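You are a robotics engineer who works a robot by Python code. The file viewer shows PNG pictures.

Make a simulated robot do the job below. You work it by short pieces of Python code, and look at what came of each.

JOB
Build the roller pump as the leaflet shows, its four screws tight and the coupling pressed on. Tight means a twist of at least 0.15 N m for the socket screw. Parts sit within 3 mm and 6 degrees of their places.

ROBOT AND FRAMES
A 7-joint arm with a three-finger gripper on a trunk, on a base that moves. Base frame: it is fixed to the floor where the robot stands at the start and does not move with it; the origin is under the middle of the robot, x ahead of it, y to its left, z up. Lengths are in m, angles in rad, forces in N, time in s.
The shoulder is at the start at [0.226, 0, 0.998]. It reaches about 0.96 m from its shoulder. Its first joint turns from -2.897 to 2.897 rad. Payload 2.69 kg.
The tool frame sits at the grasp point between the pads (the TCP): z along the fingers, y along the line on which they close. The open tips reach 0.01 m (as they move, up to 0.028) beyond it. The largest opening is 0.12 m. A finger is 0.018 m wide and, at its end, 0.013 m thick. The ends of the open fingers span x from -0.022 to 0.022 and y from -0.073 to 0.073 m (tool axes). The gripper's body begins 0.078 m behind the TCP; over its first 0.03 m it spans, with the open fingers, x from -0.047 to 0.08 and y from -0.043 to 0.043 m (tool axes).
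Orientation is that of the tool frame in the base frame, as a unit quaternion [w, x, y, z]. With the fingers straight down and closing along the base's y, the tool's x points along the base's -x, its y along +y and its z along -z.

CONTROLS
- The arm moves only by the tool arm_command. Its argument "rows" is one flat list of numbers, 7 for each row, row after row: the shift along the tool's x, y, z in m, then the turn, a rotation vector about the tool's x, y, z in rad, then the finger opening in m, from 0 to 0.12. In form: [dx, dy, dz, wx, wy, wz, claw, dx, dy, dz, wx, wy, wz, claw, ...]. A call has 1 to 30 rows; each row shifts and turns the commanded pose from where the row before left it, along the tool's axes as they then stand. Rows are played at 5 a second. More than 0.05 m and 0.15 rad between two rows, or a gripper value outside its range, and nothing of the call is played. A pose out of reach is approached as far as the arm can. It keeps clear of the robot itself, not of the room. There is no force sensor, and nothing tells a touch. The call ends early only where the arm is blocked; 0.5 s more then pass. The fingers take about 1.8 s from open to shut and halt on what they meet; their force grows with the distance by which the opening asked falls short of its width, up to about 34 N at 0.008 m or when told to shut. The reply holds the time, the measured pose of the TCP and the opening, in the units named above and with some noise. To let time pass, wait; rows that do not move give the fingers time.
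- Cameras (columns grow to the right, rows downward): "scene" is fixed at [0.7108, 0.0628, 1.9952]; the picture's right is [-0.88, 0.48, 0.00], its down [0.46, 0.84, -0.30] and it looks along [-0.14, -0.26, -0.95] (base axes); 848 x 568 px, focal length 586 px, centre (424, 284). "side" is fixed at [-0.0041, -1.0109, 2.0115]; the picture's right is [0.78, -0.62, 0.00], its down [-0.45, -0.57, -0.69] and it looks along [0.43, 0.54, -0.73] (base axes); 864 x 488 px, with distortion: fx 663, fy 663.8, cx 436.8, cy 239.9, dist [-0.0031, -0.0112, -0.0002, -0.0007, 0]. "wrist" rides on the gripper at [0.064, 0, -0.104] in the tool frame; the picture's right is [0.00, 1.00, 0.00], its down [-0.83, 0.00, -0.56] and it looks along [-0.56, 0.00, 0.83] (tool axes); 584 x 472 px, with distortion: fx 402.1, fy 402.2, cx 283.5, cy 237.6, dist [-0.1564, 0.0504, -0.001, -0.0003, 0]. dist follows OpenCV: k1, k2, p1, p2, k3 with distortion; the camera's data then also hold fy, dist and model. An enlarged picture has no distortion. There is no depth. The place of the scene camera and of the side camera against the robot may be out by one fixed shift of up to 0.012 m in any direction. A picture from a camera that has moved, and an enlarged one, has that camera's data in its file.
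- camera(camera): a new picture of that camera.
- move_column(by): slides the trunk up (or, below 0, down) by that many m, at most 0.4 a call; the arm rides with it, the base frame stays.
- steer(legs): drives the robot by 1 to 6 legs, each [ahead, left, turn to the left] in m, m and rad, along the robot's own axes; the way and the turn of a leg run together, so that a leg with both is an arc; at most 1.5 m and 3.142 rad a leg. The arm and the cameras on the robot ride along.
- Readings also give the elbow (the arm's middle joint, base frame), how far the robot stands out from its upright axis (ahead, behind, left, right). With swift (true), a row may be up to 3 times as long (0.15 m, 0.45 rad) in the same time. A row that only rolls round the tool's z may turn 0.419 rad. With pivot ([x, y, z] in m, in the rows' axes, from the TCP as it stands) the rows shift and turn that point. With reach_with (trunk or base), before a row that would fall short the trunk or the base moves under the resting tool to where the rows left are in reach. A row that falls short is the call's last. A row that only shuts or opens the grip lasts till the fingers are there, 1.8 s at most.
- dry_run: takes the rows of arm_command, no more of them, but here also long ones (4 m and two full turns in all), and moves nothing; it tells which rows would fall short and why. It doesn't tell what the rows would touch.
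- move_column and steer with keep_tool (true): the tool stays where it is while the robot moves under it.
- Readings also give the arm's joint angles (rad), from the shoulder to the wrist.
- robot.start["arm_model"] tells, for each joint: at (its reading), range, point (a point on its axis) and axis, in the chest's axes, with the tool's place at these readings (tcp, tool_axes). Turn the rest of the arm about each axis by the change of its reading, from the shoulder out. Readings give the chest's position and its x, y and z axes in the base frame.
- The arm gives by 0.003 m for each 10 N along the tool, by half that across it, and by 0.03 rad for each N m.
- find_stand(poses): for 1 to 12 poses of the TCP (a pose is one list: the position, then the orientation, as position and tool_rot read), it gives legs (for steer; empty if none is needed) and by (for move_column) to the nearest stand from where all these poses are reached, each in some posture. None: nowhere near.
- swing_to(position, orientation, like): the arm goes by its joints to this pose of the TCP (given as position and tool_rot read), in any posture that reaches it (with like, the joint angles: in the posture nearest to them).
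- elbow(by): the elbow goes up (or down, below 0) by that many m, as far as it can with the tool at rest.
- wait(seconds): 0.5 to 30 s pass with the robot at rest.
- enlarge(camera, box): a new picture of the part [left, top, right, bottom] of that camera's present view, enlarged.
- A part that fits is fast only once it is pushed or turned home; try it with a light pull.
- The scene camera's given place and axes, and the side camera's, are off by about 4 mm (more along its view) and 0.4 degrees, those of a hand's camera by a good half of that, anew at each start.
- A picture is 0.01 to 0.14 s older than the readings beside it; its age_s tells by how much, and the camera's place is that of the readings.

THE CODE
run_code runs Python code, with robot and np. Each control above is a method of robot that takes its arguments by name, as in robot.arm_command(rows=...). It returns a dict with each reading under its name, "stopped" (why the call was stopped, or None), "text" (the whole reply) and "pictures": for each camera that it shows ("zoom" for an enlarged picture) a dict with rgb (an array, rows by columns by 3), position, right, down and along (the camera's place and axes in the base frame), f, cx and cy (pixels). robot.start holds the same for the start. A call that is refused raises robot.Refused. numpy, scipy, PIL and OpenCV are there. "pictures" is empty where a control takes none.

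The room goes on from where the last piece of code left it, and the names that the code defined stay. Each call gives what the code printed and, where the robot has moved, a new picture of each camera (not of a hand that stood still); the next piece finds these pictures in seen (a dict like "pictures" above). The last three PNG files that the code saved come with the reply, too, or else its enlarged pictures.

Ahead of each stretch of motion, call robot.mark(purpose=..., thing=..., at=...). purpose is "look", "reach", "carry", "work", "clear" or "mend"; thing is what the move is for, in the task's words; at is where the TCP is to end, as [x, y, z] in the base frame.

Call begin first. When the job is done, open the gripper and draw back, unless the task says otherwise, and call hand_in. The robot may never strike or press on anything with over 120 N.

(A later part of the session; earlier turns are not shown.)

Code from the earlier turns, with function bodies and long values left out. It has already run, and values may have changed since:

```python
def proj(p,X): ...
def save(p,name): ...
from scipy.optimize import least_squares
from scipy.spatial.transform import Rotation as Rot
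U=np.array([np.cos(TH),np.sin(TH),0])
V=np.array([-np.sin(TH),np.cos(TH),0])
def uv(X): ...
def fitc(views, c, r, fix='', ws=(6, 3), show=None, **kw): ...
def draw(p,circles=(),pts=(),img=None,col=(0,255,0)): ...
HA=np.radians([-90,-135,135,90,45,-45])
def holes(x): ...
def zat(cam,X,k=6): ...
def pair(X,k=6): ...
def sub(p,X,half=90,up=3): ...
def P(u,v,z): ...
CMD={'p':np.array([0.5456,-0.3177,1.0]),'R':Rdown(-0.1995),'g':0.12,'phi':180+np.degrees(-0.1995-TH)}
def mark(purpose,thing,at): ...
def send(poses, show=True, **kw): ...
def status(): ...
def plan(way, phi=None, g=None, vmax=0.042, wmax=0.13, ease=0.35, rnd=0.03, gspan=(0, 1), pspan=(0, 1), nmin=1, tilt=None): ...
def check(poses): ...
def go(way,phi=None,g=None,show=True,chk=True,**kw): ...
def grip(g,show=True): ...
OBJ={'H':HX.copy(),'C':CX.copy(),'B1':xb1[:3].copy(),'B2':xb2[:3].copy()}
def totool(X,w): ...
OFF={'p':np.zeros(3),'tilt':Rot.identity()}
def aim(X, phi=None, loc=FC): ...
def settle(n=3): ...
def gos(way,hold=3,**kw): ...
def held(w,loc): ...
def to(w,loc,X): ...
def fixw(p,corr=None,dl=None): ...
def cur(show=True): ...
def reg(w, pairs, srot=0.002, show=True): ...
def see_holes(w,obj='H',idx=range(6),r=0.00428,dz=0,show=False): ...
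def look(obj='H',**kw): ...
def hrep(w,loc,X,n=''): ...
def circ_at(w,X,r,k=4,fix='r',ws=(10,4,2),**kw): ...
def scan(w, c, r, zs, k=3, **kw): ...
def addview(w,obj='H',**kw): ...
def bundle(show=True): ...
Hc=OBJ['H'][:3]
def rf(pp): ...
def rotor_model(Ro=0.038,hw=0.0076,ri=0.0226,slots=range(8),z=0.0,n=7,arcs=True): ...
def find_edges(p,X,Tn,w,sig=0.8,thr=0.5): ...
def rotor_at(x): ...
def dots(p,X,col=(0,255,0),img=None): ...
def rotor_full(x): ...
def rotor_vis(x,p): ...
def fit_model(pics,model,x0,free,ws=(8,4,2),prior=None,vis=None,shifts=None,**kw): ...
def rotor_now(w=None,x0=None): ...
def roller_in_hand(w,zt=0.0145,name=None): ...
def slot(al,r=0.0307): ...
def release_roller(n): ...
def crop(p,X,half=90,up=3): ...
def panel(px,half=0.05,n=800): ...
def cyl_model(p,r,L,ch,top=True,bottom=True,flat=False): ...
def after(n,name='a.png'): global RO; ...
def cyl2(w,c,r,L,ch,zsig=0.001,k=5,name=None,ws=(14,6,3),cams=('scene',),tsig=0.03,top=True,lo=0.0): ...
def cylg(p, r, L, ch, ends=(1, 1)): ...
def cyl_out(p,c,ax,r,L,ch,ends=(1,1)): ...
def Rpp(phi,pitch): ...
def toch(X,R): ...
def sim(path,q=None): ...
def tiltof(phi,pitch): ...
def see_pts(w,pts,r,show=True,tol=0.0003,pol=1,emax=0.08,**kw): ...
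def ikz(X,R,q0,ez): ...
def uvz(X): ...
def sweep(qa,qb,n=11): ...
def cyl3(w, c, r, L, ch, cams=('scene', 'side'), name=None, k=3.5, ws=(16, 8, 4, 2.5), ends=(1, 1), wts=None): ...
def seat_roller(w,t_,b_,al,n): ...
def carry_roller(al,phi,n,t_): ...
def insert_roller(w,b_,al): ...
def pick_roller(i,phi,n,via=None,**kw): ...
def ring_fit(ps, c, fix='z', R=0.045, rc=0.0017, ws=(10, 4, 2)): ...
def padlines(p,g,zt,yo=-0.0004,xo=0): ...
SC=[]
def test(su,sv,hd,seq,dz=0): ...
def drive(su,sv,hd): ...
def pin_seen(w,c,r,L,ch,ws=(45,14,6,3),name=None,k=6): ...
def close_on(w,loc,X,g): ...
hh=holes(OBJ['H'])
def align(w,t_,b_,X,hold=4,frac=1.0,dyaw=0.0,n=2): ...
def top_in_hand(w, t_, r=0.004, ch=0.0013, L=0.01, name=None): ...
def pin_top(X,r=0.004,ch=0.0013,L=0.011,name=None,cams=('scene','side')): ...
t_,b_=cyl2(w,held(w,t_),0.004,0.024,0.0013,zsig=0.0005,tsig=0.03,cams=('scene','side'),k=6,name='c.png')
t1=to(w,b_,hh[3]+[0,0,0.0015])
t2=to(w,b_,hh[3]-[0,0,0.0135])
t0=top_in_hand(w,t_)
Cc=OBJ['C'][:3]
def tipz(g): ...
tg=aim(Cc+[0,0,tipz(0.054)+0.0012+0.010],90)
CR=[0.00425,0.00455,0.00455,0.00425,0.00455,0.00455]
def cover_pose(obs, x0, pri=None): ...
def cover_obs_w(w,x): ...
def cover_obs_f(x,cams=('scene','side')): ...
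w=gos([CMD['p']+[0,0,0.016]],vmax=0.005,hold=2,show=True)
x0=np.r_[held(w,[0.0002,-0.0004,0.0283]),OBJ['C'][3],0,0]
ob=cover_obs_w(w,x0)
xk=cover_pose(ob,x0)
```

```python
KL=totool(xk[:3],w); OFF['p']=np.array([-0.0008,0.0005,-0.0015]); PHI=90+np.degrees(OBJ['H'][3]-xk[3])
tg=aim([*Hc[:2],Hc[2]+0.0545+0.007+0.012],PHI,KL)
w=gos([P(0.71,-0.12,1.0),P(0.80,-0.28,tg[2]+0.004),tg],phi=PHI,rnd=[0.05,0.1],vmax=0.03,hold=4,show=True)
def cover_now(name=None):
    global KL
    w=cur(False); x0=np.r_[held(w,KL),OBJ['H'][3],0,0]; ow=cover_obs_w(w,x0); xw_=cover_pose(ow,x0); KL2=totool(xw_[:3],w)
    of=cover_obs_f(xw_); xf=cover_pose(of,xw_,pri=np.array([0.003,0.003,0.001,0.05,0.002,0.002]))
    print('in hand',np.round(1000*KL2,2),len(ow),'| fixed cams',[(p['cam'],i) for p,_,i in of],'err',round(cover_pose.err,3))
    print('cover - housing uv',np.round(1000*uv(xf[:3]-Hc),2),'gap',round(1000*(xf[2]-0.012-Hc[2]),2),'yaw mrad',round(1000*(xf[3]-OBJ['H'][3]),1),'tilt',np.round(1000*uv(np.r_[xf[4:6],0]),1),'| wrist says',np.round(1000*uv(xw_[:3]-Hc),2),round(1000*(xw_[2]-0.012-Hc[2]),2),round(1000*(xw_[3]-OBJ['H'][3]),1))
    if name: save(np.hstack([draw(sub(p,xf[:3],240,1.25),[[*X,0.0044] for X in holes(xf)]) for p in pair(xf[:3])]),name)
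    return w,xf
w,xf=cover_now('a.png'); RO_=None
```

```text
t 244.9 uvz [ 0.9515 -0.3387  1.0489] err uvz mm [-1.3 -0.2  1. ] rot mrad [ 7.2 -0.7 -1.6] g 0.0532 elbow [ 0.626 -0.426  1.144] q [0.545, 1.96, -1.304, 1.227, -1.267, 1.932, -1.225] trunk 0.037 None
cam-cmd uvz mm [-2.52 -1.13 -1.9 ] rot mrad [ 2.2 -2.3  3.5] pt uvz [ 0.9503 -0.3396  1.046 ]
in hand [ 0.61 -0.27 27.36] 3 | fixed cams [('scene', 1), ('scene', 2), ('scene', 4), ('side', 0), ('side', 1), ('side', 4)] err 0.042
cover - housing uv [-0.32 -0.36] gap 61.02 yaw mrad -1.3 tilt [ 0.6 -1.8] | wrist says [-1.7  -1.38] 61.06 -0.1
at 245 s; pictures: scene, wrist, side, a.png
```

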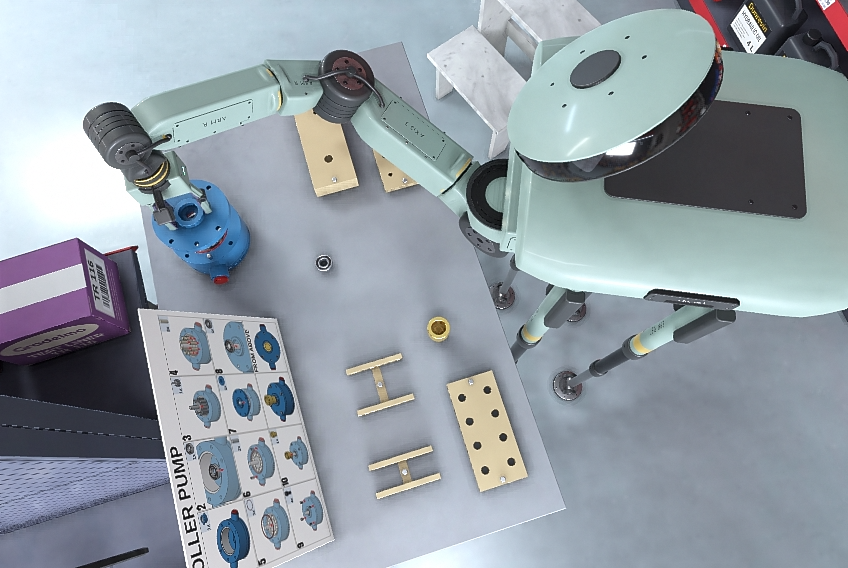

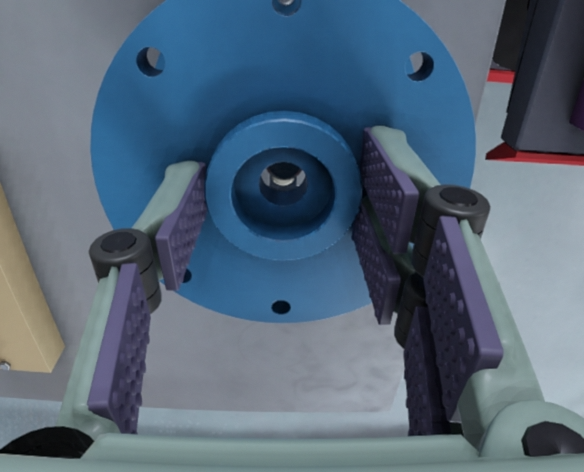

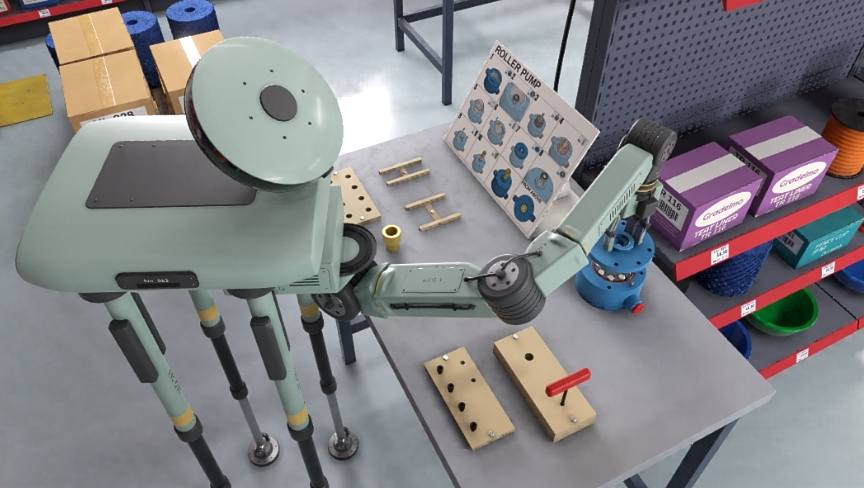

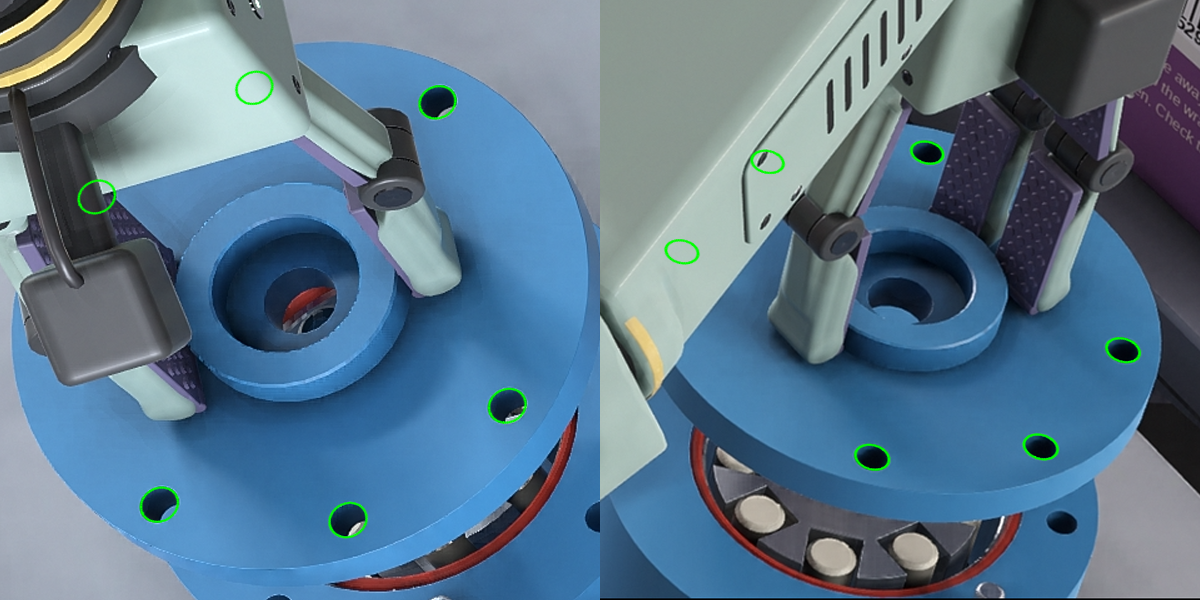

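```python
def cov_to(xf,gap): return CMD['p']+np.r_[Hc[:2],Hc[2]+0.012+gap]-xf[:3]
gos([cov_to(xf,0.053)],vmax=0.004,hold=0); d=CMD['p'].copy()
gos([d-[0,0,0.0385]],vmax=0.008,hold=4,show=True); w,xf=cover_now('a.png')
```

```text
cam-cmd uvz mm [-1.24  0.33 -0.53] rot mrad [ 3.1 -1.9  6.1] pt uvz [ 0.9519 -0.3378  1.0393]
t 248.3 uvz [ 0.9522 -0.338   1.0004] err uvz mm [-1.   0.1 -0.9] rot mrad [ 7.2 -0.7 -1.6] g 0.0532 elbow [ 0.621 -0.437  1.123] q [0.579, 1.895, -1.333, 1.326, -1.297, 1.864, -1.19] trunk 0.037 None
cam-cmd uvz mm [-0.35  0.26 -0.19] rot mrad [ 2.4 -2.   3.8] pt uvz [ 0.9528 -0.3379  1.0011]
in hand [ 0.6  -0.22 27.3 ] 3 | fixed cams [('scene', 1), ('scene', 2), ('scene', 3), ('scene', 4), ('side', 0), ('side', 1), ('side', 4), ('side', 5)] err 0.107
cover - housing uv [ 0.19 -0.9 ] gap 14.47 yaw mrad -1.5 tilt [ 2.4 -0.8] | wrist says [0.84 0.37] 16.31 -0.5
at 248 s; pictures: scene, wrist, side, a.png
```

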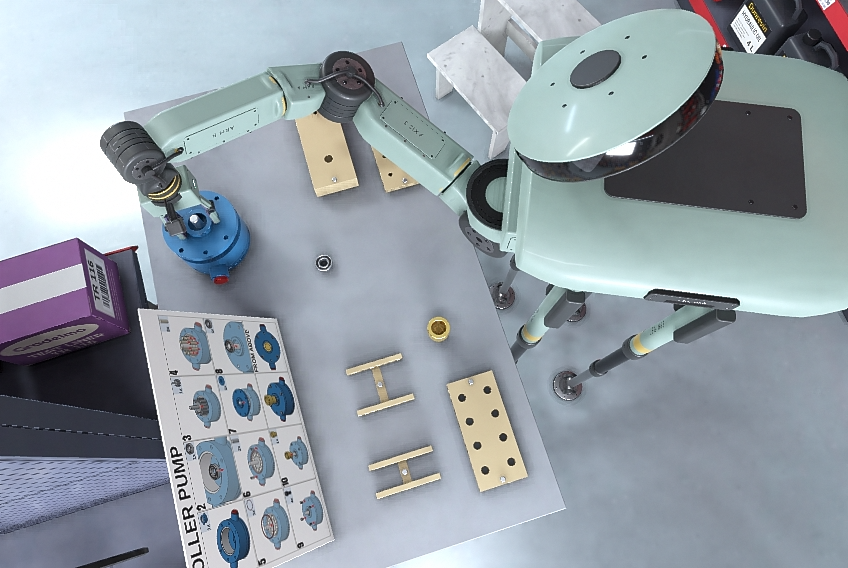

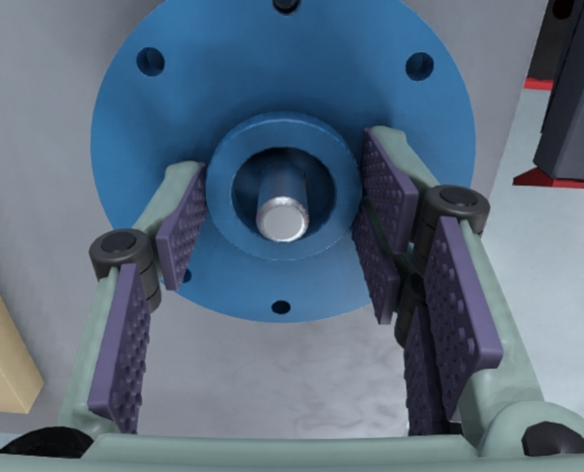

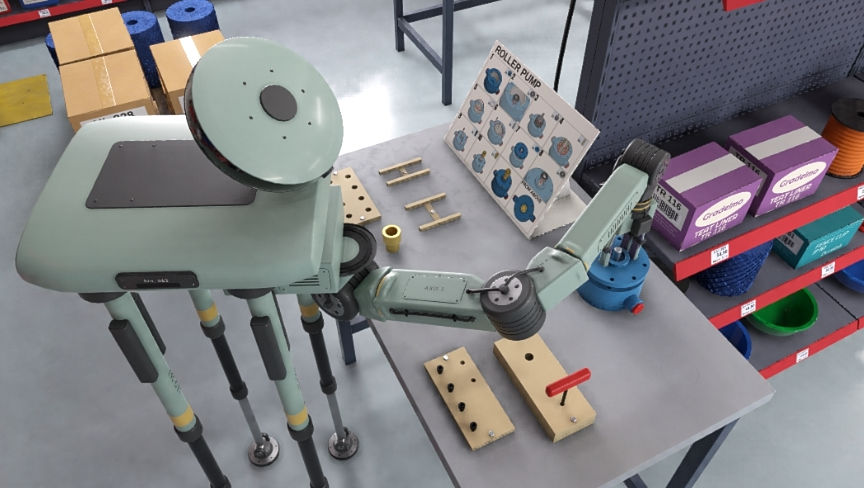

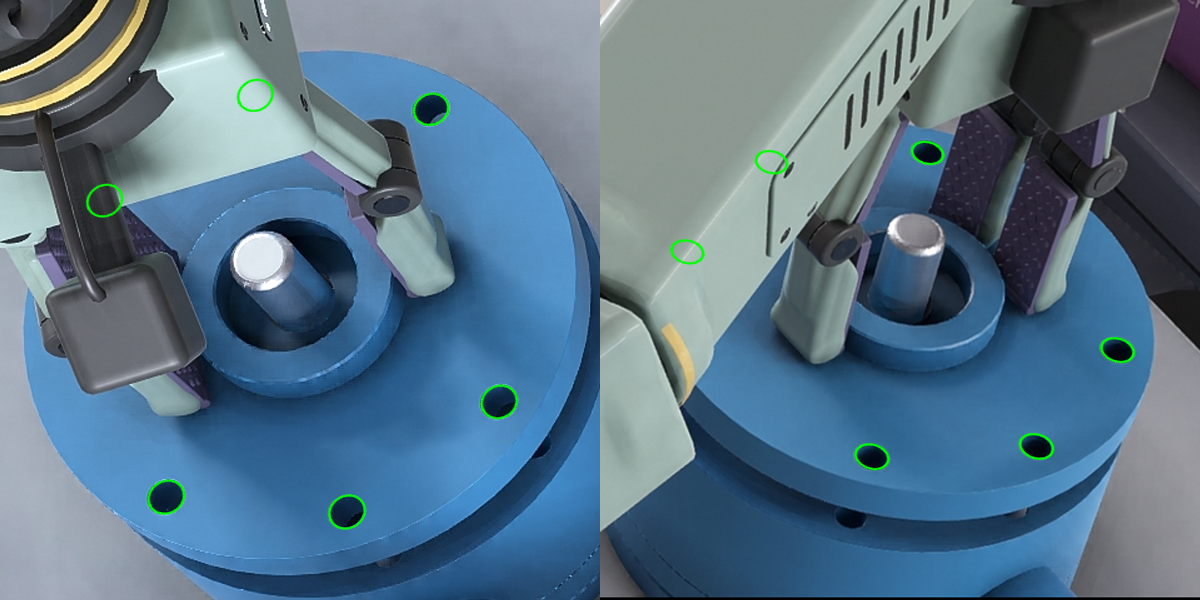

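```python
import inspect
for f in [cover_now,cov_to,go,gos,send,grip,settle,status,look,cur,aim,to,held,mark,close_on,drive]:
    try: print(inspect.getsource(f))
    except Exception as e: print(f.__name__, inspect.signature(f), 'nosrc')
print(CMD,OFF)
w,xf=cover_now('a.png')
print(xf)
```

```text
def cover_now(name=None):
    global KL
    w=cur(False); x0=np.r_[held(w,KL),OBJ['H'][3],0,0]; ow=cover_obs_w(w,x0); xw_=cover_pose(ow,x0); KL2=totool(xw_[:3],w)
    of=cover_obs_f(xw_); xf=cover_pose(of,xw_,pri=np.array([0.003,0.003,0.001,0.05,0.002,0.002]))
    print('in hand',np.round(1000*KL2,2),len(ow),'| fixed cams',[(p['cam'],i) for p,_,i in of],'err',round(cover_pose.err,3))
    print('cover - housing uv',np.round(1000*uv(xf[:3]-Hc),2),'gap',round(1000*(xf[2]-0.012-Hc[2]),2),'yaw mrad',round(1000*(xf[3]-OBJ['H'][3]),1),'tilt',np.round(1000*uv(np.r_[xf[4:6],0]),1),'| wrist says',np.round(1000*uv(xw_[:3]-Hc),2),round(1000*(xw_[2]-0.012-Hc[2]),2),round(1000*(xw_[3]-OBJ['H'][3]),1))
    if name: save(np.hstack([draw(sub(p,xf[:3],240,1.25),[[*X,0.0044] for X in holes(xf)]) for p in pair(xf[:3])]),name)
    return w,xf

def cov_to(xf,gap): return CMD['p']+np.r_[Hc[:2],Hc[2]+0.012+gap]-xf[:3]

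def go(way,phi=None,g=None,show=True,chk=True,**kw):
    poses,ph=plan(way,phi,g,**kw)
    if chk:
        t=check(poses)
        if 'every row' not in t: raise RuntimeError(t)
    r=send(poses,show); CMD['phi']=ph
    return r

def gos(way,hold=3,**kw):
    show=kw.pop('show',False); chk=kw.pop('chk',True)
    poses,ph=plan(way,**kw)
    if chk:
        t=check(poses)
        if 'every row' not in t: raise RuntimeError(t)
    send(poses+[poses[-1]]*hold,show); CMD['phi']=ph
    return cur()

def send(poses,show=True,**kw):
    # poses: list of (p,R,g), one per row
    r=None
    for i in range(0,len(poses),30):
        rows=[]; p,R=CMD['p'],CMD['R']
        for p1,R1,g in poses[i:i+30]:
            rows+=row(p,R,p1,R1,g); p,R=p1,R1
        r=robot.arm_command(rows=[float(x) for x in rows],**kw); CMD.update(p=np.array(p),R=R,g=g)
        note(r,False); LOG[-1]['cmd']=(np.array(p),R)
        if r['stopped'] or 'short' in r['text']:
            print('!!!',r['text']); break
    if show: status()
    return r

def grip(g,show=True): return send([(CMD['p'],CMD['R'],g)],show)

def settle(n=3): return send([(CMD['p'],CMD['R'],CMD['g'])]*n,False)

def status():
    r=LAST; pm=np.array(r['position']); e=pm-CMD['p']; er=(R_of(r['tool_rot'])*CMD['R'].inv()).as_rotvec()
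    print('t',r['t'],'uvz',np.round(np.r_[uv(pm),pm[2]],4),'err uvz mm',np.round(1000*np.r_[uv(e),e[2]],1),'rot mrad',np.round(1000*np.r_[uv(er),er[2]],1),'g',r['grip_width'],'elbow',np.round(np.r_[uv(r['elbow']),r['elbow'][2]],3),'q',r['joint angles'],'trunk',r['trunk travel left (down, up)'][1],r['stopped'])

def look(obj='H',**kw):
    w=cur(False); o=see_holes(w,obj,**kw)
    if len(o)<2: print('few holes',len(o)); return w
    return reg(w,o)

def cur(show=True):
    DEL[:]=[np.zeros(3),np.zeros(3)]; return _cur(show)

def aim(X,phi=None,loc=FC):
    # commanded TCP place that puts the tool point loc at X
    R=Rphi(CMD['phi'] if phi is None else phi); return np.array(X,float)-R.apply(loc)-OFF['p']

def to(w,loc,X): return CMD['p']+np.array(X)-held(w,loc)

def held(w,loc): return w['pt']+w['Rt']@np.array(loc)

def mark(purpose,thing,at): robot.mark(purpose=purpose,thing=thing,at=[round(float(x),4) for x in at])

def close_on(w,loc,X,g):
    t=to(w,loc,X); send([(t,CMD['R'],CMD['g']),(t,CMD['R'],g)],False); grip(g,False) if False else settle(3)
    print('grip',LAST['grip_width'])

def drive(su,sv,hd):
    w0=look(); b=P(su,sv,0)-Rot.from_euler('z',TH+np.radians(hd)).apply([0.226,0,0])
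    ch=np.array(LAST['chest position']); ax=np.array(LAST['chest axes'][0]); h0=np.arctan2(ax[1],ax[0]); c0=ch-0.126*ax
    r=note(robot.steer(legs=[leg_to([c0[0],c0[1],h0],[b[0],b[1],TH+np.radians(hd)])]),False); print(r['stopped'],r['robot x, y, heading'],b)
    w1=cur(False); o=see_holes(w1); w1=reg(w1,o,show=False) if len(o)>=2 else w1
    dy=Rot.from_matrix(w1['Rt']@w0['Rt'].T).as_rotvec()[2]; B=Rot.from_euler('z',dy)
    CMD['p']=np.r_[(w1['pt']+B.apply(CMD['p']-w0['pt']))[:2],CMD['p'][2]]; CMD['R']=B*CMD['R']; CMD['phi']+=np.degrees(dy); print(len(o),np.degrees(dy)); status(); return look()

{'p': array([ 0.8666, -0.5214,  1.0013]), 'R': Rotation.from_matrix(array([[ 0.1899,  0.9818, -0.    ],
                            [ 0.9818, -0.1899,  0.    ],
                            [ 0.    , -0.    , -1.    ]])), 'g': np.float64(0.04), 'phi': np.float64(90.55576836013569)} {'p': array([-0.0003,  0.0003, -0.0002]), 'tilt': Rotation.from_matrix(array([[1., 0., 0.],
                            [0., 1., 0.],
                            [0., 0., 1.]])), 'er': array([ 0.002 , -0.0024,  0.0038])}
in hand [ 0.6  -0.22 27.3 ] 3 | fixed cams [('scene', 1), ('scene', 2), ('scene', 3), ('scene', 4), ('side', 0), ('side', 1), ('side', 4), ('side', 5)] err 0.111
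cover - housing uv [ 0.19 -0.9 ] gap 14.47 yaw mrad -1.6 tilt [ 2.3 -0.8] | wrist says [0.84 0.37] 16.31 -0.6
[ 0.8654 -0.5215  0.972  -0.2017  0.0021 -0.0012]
at 248 s; pictures: a.png
```

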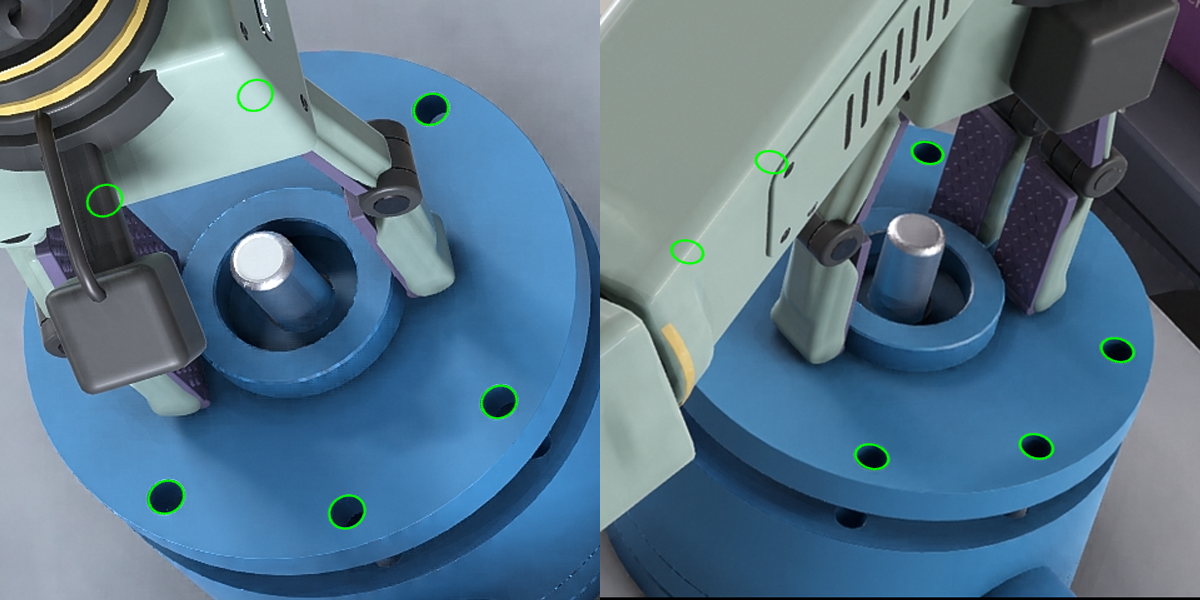

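```python
t1=cov_to(xf,0.0135); t2=cov_to(xf,0.009)
gos([t1,t2],hold=3,vmax=0.002,rnd=0.0005)
w,xf=cover_now('a.png'); status()
```

```text
cam-cmd uvz mm [-1.32  0.03 -3.04] rot mrad [2.8 0.3 4. ] pt uvz [ 0.9517 -0.3372  0.9928]
in hand [ 0.6  -0.22 27.3 ] 3 | fixed cams [('scene', 1), ('scene', 2), ('scene', 3), ('scene', 4), ('side', 0), ('side', 1), ('side', 4)] err 0.04
cover - housing uv [-0.77  0.36] gap 9.0 yaw mrad -1.1 tilt [ 0.6 -1.7] | wrist says [-0.39  1.04] 7.98 -0.4
t 250.0 uvz [ 0.9518 -0.337   0.9959] err uvz mm [-1.2  0.2  0. ] rot mrad [ 7.2 -0.7 -1.6] g 0.0532 elbow [ 0.621 -0.441  1.118] q [0.586, 1.888, -1.337, 1.344, -1.299, 1.855, -1.182] trunk 0.037 None
at 250 s; pictures: scene, wrist, side, a.png
```

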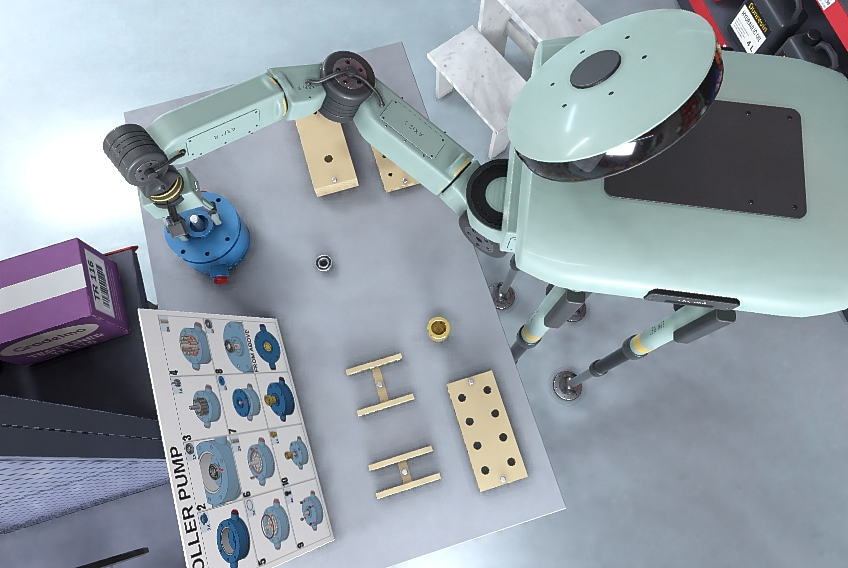

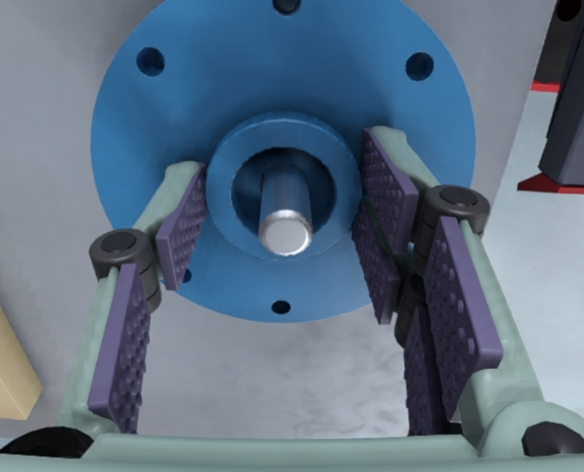

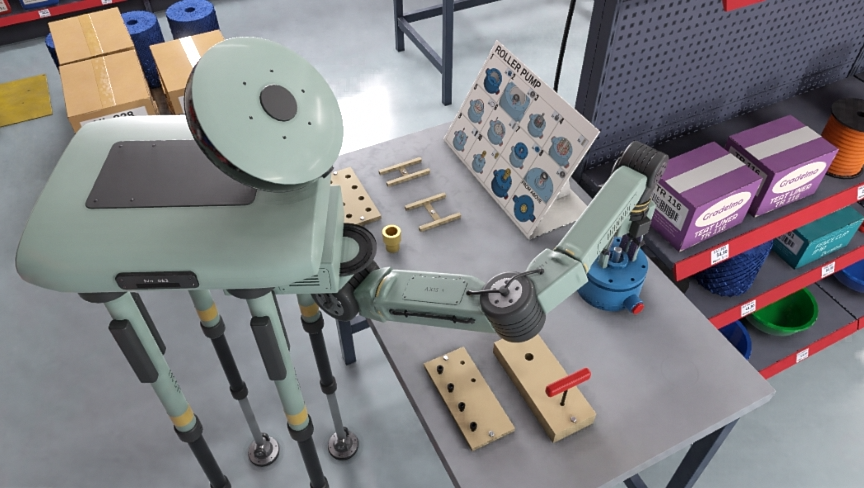

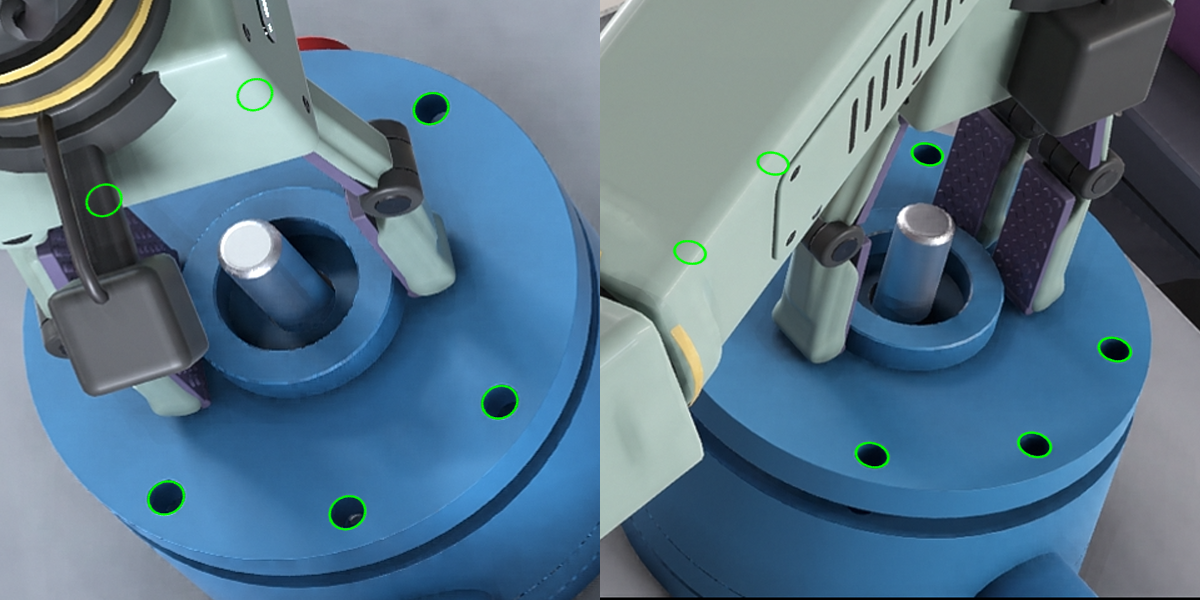

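```python
t1=cov_to(xf,0.007); t2=cov_to(xf,-0.001)
d=t1-CMD['p']; t1[:2]-=0.3*d[:2]; t2[:2]=t1[:2]
gos([t1,t2],hold=3,vmax=0.003,rnd=0.0005)
w,xf=cover_now('a.png'); status()
```

```text
cam-cmd uvz mm [-0.87 -0.68 -0.12] rot mrad [ 0.9 -1.5  4.5] pt uvz [ 0.9527 -0.3382  0.9857]
in hand [ 0.59 -0.24 27.35] 3 | fixed cams [('scene', 1), ('scene', 2), ('scene', 4), ('side', 1), ('side', 4)] err 0.111
cover - housing uv [ 0.18 -0.01] gap -0.26 yaw mrad -1.2 tilt [-1.5 -1.2] | wrist says [0.63 0.02] 0.85 0.4
t 251.9 uvz [ 0.9526 -0.3375  0.9871] err uvz mm [-0.9  0.1  1.2] rot mrad [ 7.2 -0.7 -1.6] g 0.0532 elbow [ 0.622 -0.441  1.117] q [0.588, 1.874, -1.346, 1.356, -1.307, 1.843, -1.18] trunk 0.037 None
at 252 s; pictures: scene, wrist, side, a.png
```

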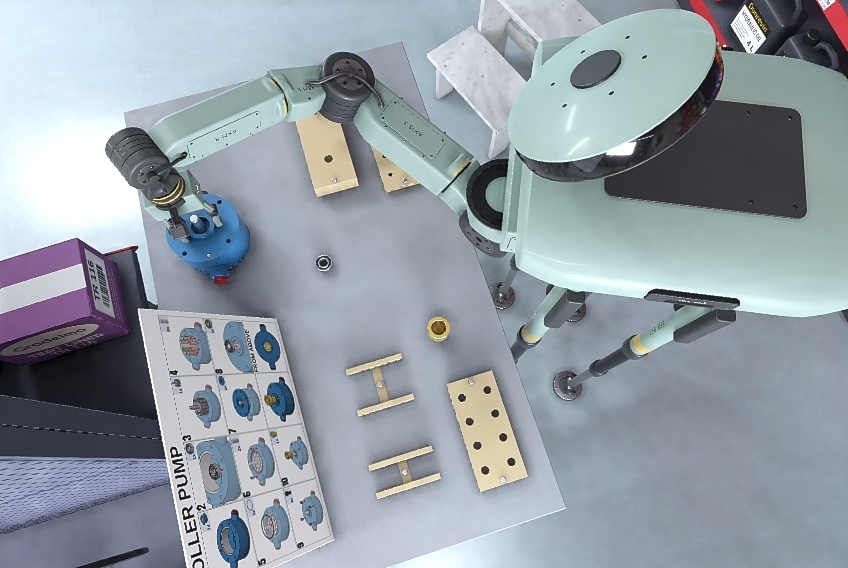

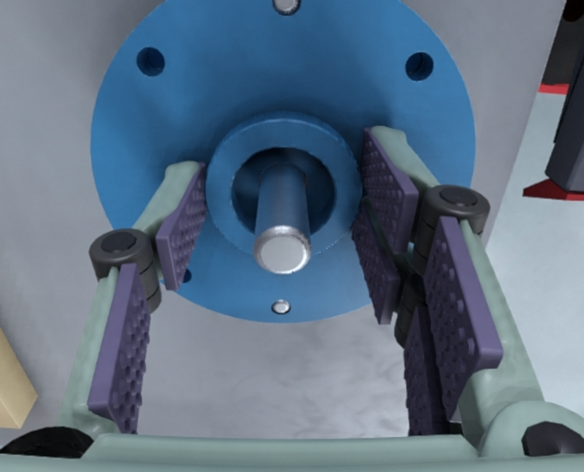

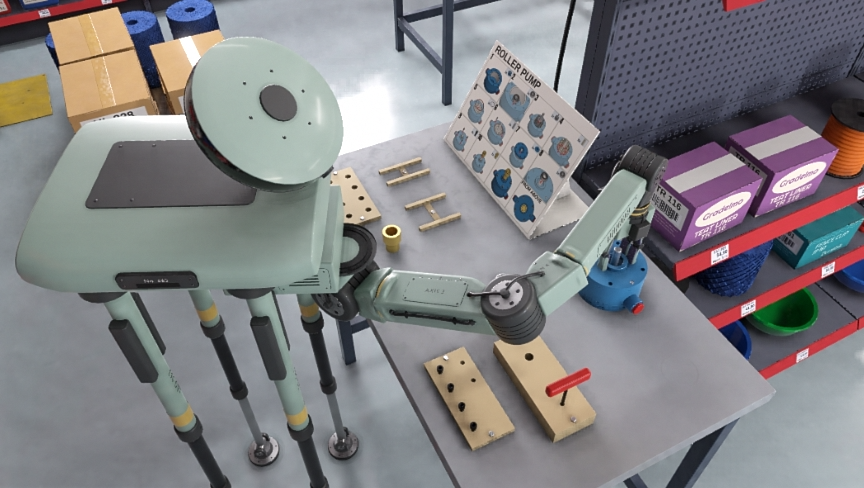

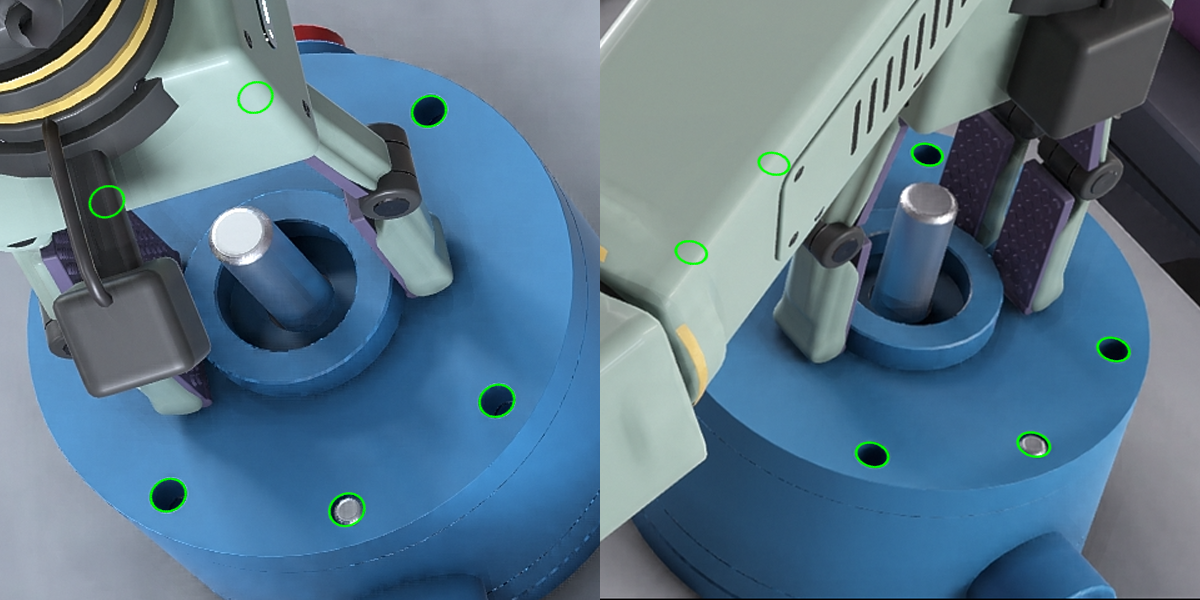

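```python
ps=pair(OBJ['B1'])
x=fitc(list(ps),OBJ['B1'],0.01479,fix='r',ws=(4,2),pol=1); print(x,fitc.err)
save(np.hstack([draw(sub(p,OBJ['B1'],90,3),[x]) for p in ps]),'a.png')
ps=pair((SC[1]+SC[2])/2,5)
save(np.hstack([sub(p,(SC[1]+SC[2])/2,280,1.25)['rgb'] for p in ps]),'b.png')
```

```text
[ 0.6931 -0.3694  0.8894  0.0148] 0.09200887528084192
at 252 s; pictures: a.png, b.png
```

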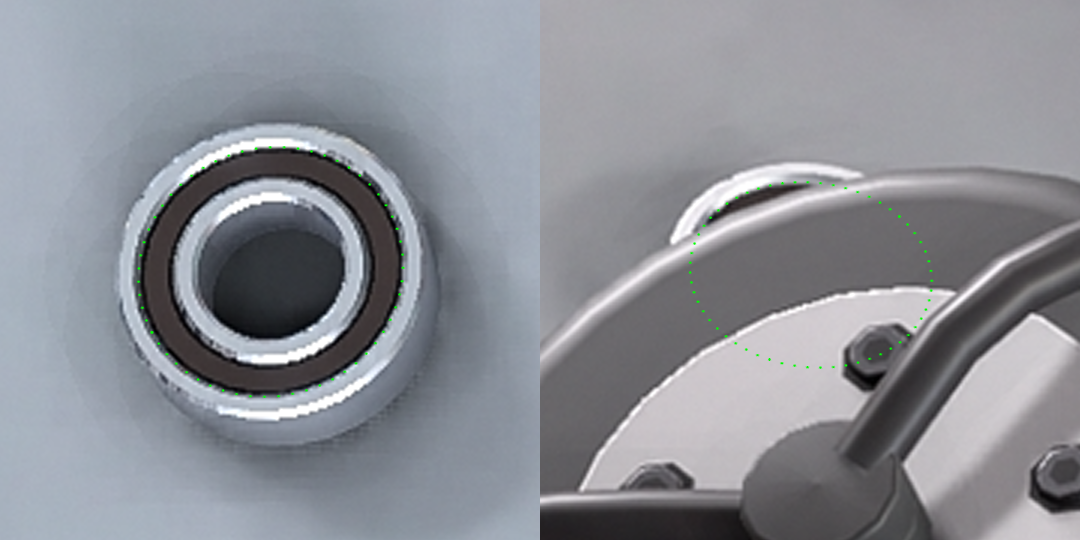

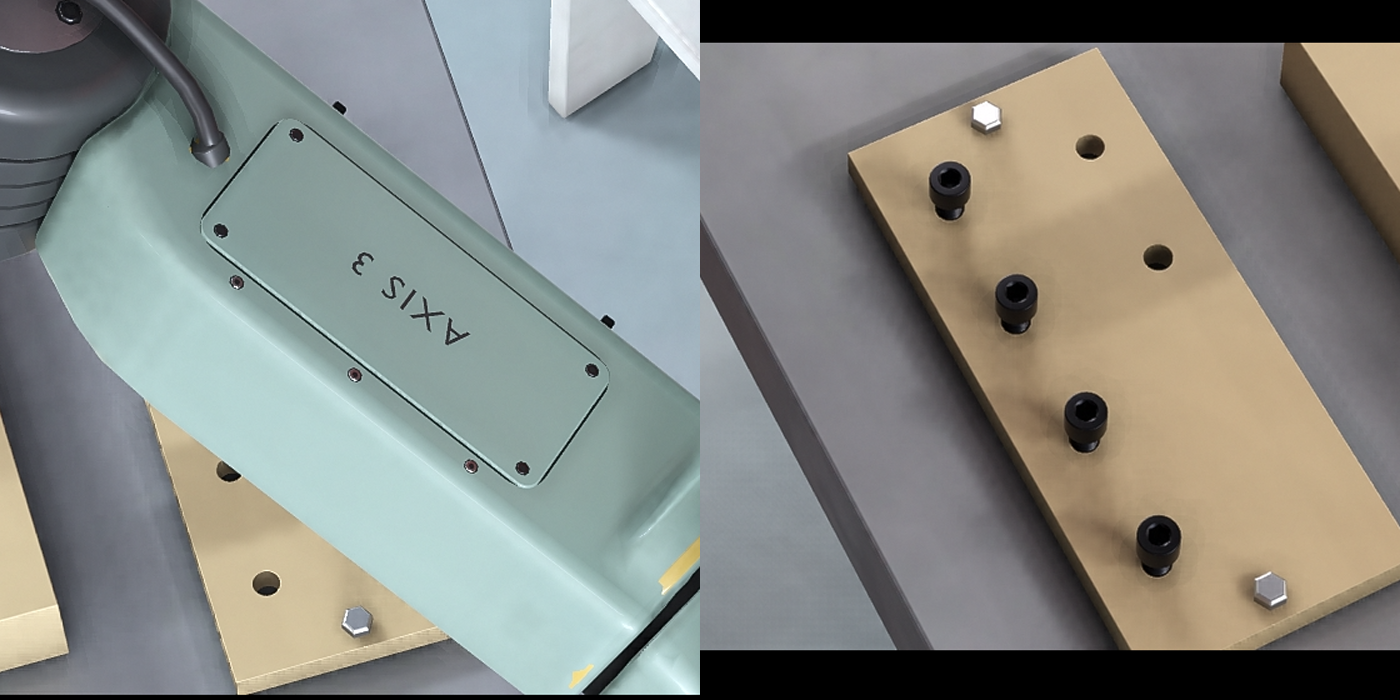

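```python
OBJ['K']=OBJ['H']+np.array([0,0,0.012,0])
p0=CMD['p'].copy(); up=np.r_[p0[:2],1.05]
mark('clear','cover',up)
grip(0.066,False)
B1=OBJ['B1']; pre=aim(B1+[0,0,0.028+0.012],90)
poses,ph=plan([up,np.r_[(0.35*up+0.65*pre)[:2],1.05],pre+[0,0,0.03],pre],phi=90,g=0.048,gspan=(0.3,0.8),rnd=[0.012,0.08,0.03],tilt=Rot.identity())
print(check(poses),len(poses))
k=[i for i,p in enumerate(poses) if p[0][2]>1.04][0]+1
send(poses[:k],False); mark('reach','second bearing',aim(B1+[0,0,0.023],90)); send(poses[k:]+[poses[-1]]*3,False); CMD['phi']=ph
w=cur()
z,x=circ_at(w,B1,0.01479,k=4,fix='rz',pol=1); print(np.round(1000*uv(x[:3]-B1),2),fitc.err)
save(draw(z,[x]),'a.png')
save(np.hstack([draw(sub(p,OBJ['K'][:3],240,1.25),[[*X,0.0044] for X in holes(OBJ['K'])]) for p in pair(OBJ['K'][:3])]),'b.png'); status()
```

```text
every row is in reach 12
cam-cmd uvz mm [-1.59 -0.68 -1.02] rot mrad [2.7 1.3 0.8] pt uvz [ 0.7524 -0.2243  0.9291]
[ 0.21 -0.35] 0.05376430835419242
t 256.9 uvz [ 0.7534 -0.224   0.9305] err uvz mm [-0.6 -0.4  0.3] rot mrad [ 5.6  0.6 -4.7] g 0.0478 elbow [ 0.52  -0.495  1.108] q [0.92, 1.845, -1.197, 2.231, -1.119, 1.681, -0.618] trunk 0.037 None
at 257 s; pictures: scene, wrist, side, a.png, b.png
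```

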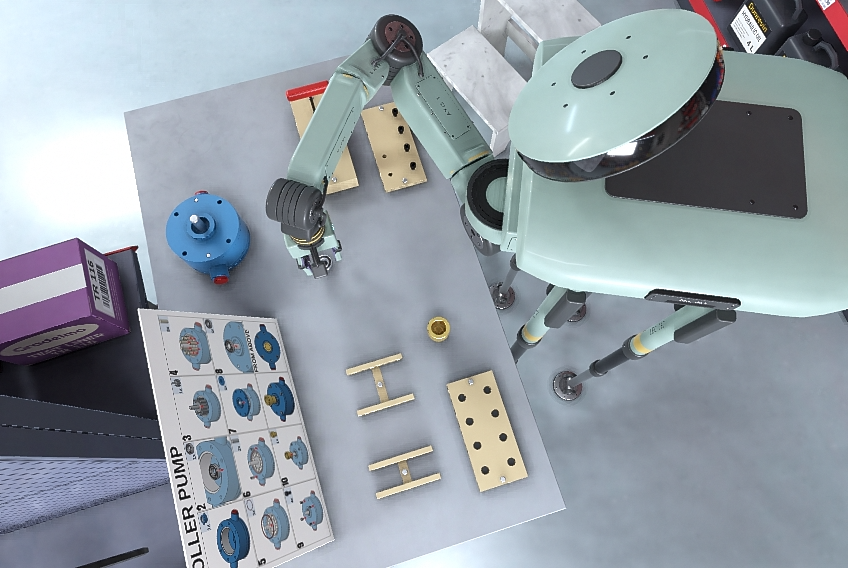

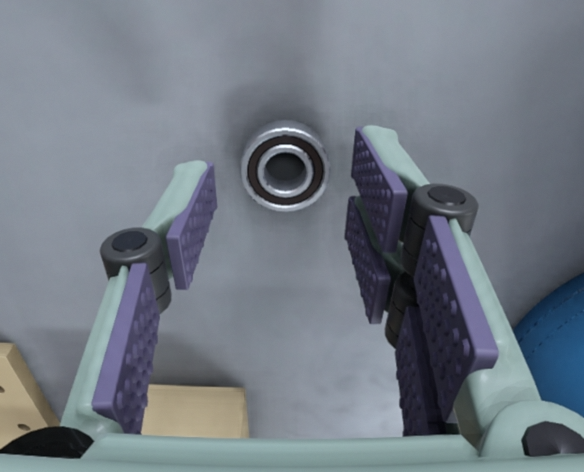

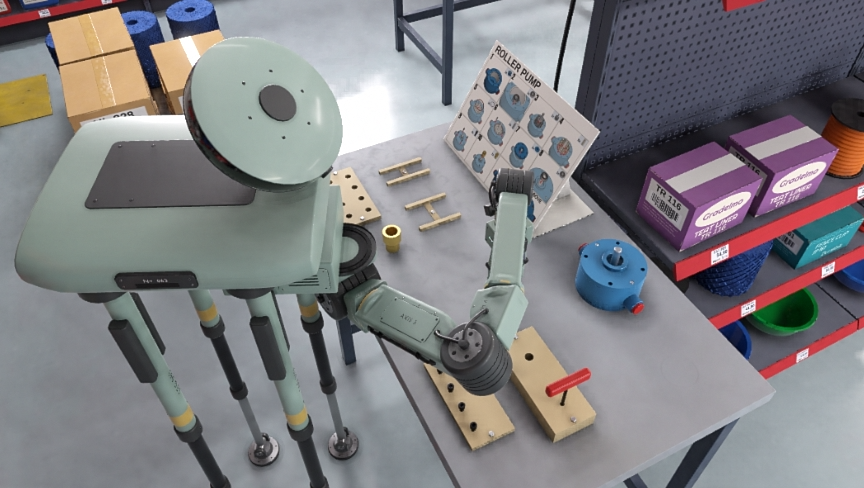

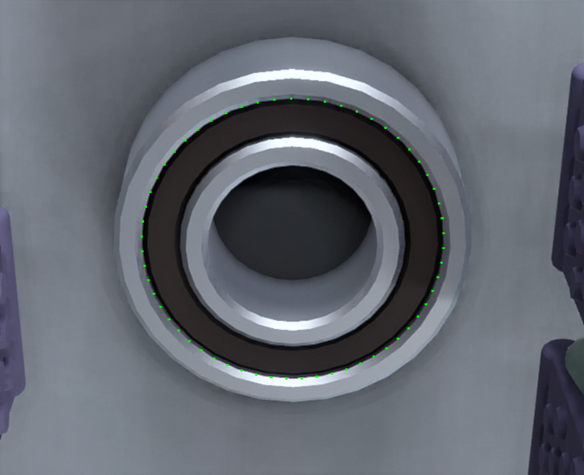

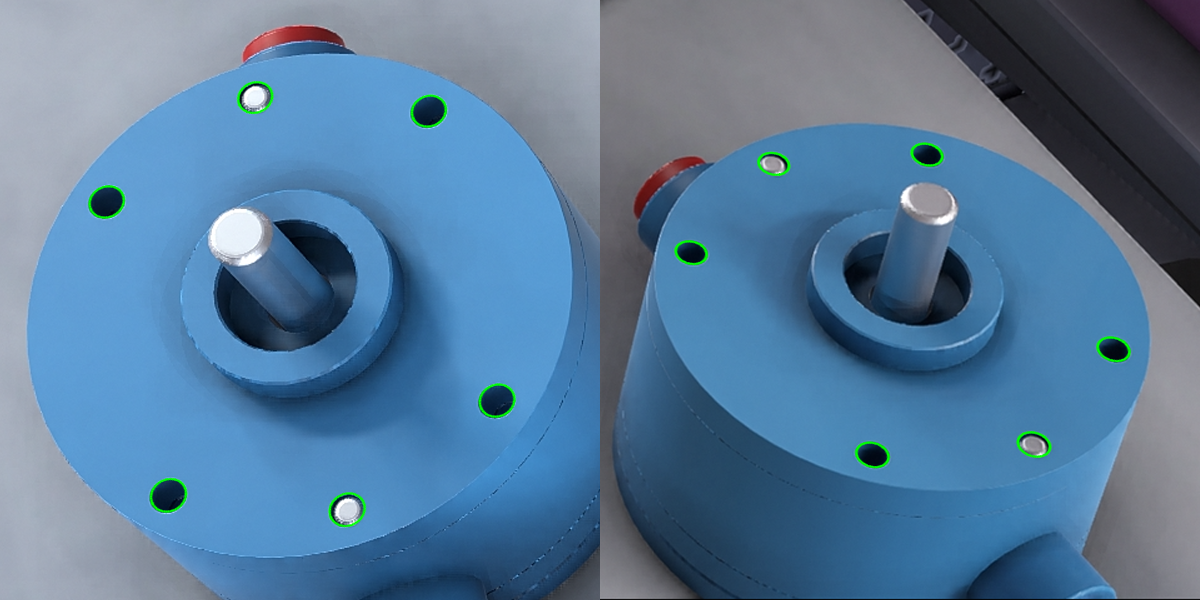

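```python
ps=pair(OBJ['K'][:3]+[0,0,0.01])
for i in range(6):
    X=holes(OBJ['K'])[i]; x_=fitc(list(ps),X,CR[i],ws=(3,2),pol=1); print(i,np.round(1000*np.r_[uv(x_[:3]-X),x_[2]-X[2],x_[3]],2),round(fitc.err,3))
K=OBJ['K'][:3]
xs=fitc(list(ps),K+[0,0,0.0095],0.0178,ws=(5,3,2),pol=1); print('seat',np.round(1000*np.r_[uv(xs[:3]-K),xs[2]-K[2],xs[3]],2),fitc.err)
xb=fitc(list(ps),xs[:3],0.027,ws=(4,3,2)); print('boss',np.round(1000*np.r_[uv(xb[:3]-K),xb[2]-K[2],xb[3]],2),fitc.err)
xt=fitc(list(ps),np.r_[K[:2],1.0],0.008,ws=(6,3,2),pol=-1); print('shaft',np.round(1000*np.r_[uv(xt[:3]-K),xt[2]-K[2],xt[3]],2),fitc.err)
save(np.hstack([draw(sub(p,K+[0,0,0.02],120,3),[xs,xb,xt]) for p in ps]),'a.png')
```

```text
0 [ 0.04  0.04 -0.3   4.37] 0.087
1 [ 0.1   0.07 -0.21  4.53] 0.075
2 [ 0.23  0.12 -0.28  4.51] 0.007
3 [ 0.18  0.15 -0.32  4.35] 0.08
4 [ 0.2   0.02 -0.3   4.52] 0.039
5 [ 0.07 -0.01 -0.24  4.52] 0.079
seat [ 0.16  0.1   9.25 17.79] 0.09101686681204334
boss [ 0.14  0.01  9.22 26.93] 0.09606584991826705
shaft [ 0.04  0.03 41.03  7.85] 0.10535472752295963
at 257 s; pictures: a.png
```

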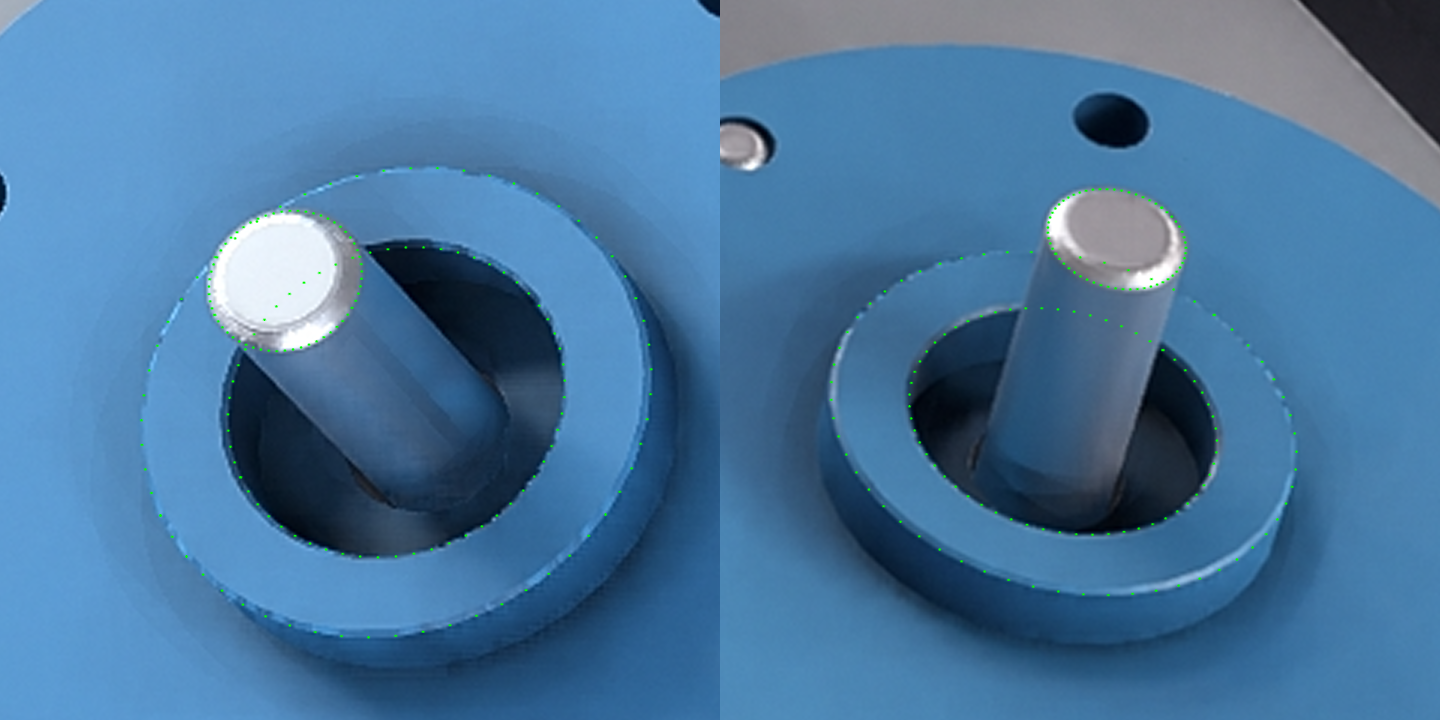

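```python
OBJ['K']=np.r_[OBJ['H'][:3]+0.00014*U+0.00006*V+[0,0,0.01175],OBJ['H'][3]]; K=OBJ['K'][:3]; ZB=0.9667; ZS=1.0007
CR=[0.00436,0.00453,0.00453,0.00436,0.00453,0.00453]
Bx=(x[:3]+np.r_[0.6931,-0.3694,0.89])/2
LB=np.array([0.0002,-0.0002,0.0282-0.0055])
t=to(w,LB,Bx); t[2]=Bx[2]+LB[2]
w=gos([t],hold=2,g=0.044,vmax=0.012)
z,x=circ_at(w,Bx,0.01479,k=4,fix='r',pol=1); print('in tool',np.round(1000*totool(x[:3],w),2),fitc.err); save(draw(z,[x]),'a.png'); status()
```

```text
cam-cmd uvz mm [-1.82 -1.08 -0.44] rot mrad [1.9 2.3 1.1] pt uvz [ 0.7529 -0.2246  0.9123]
in tool [ 0.14 -0.05 22.08] 0.02175634819274845
t 257.8 uvz [ 0.7524 -0.2228  0.9139] err uvz mm [-2.3  0.7  1.2] rot mrad [ 4.1  1.8 -4.7] g 0.0435 elbow [ 0.521 -0.496  1.101] q [0.922, 1.826, -1.236, 2.251, -1.157, 1.656, -0.613] trunk 0.037 None
at 258 s; pictures: scene, wrist, side, a.png
```

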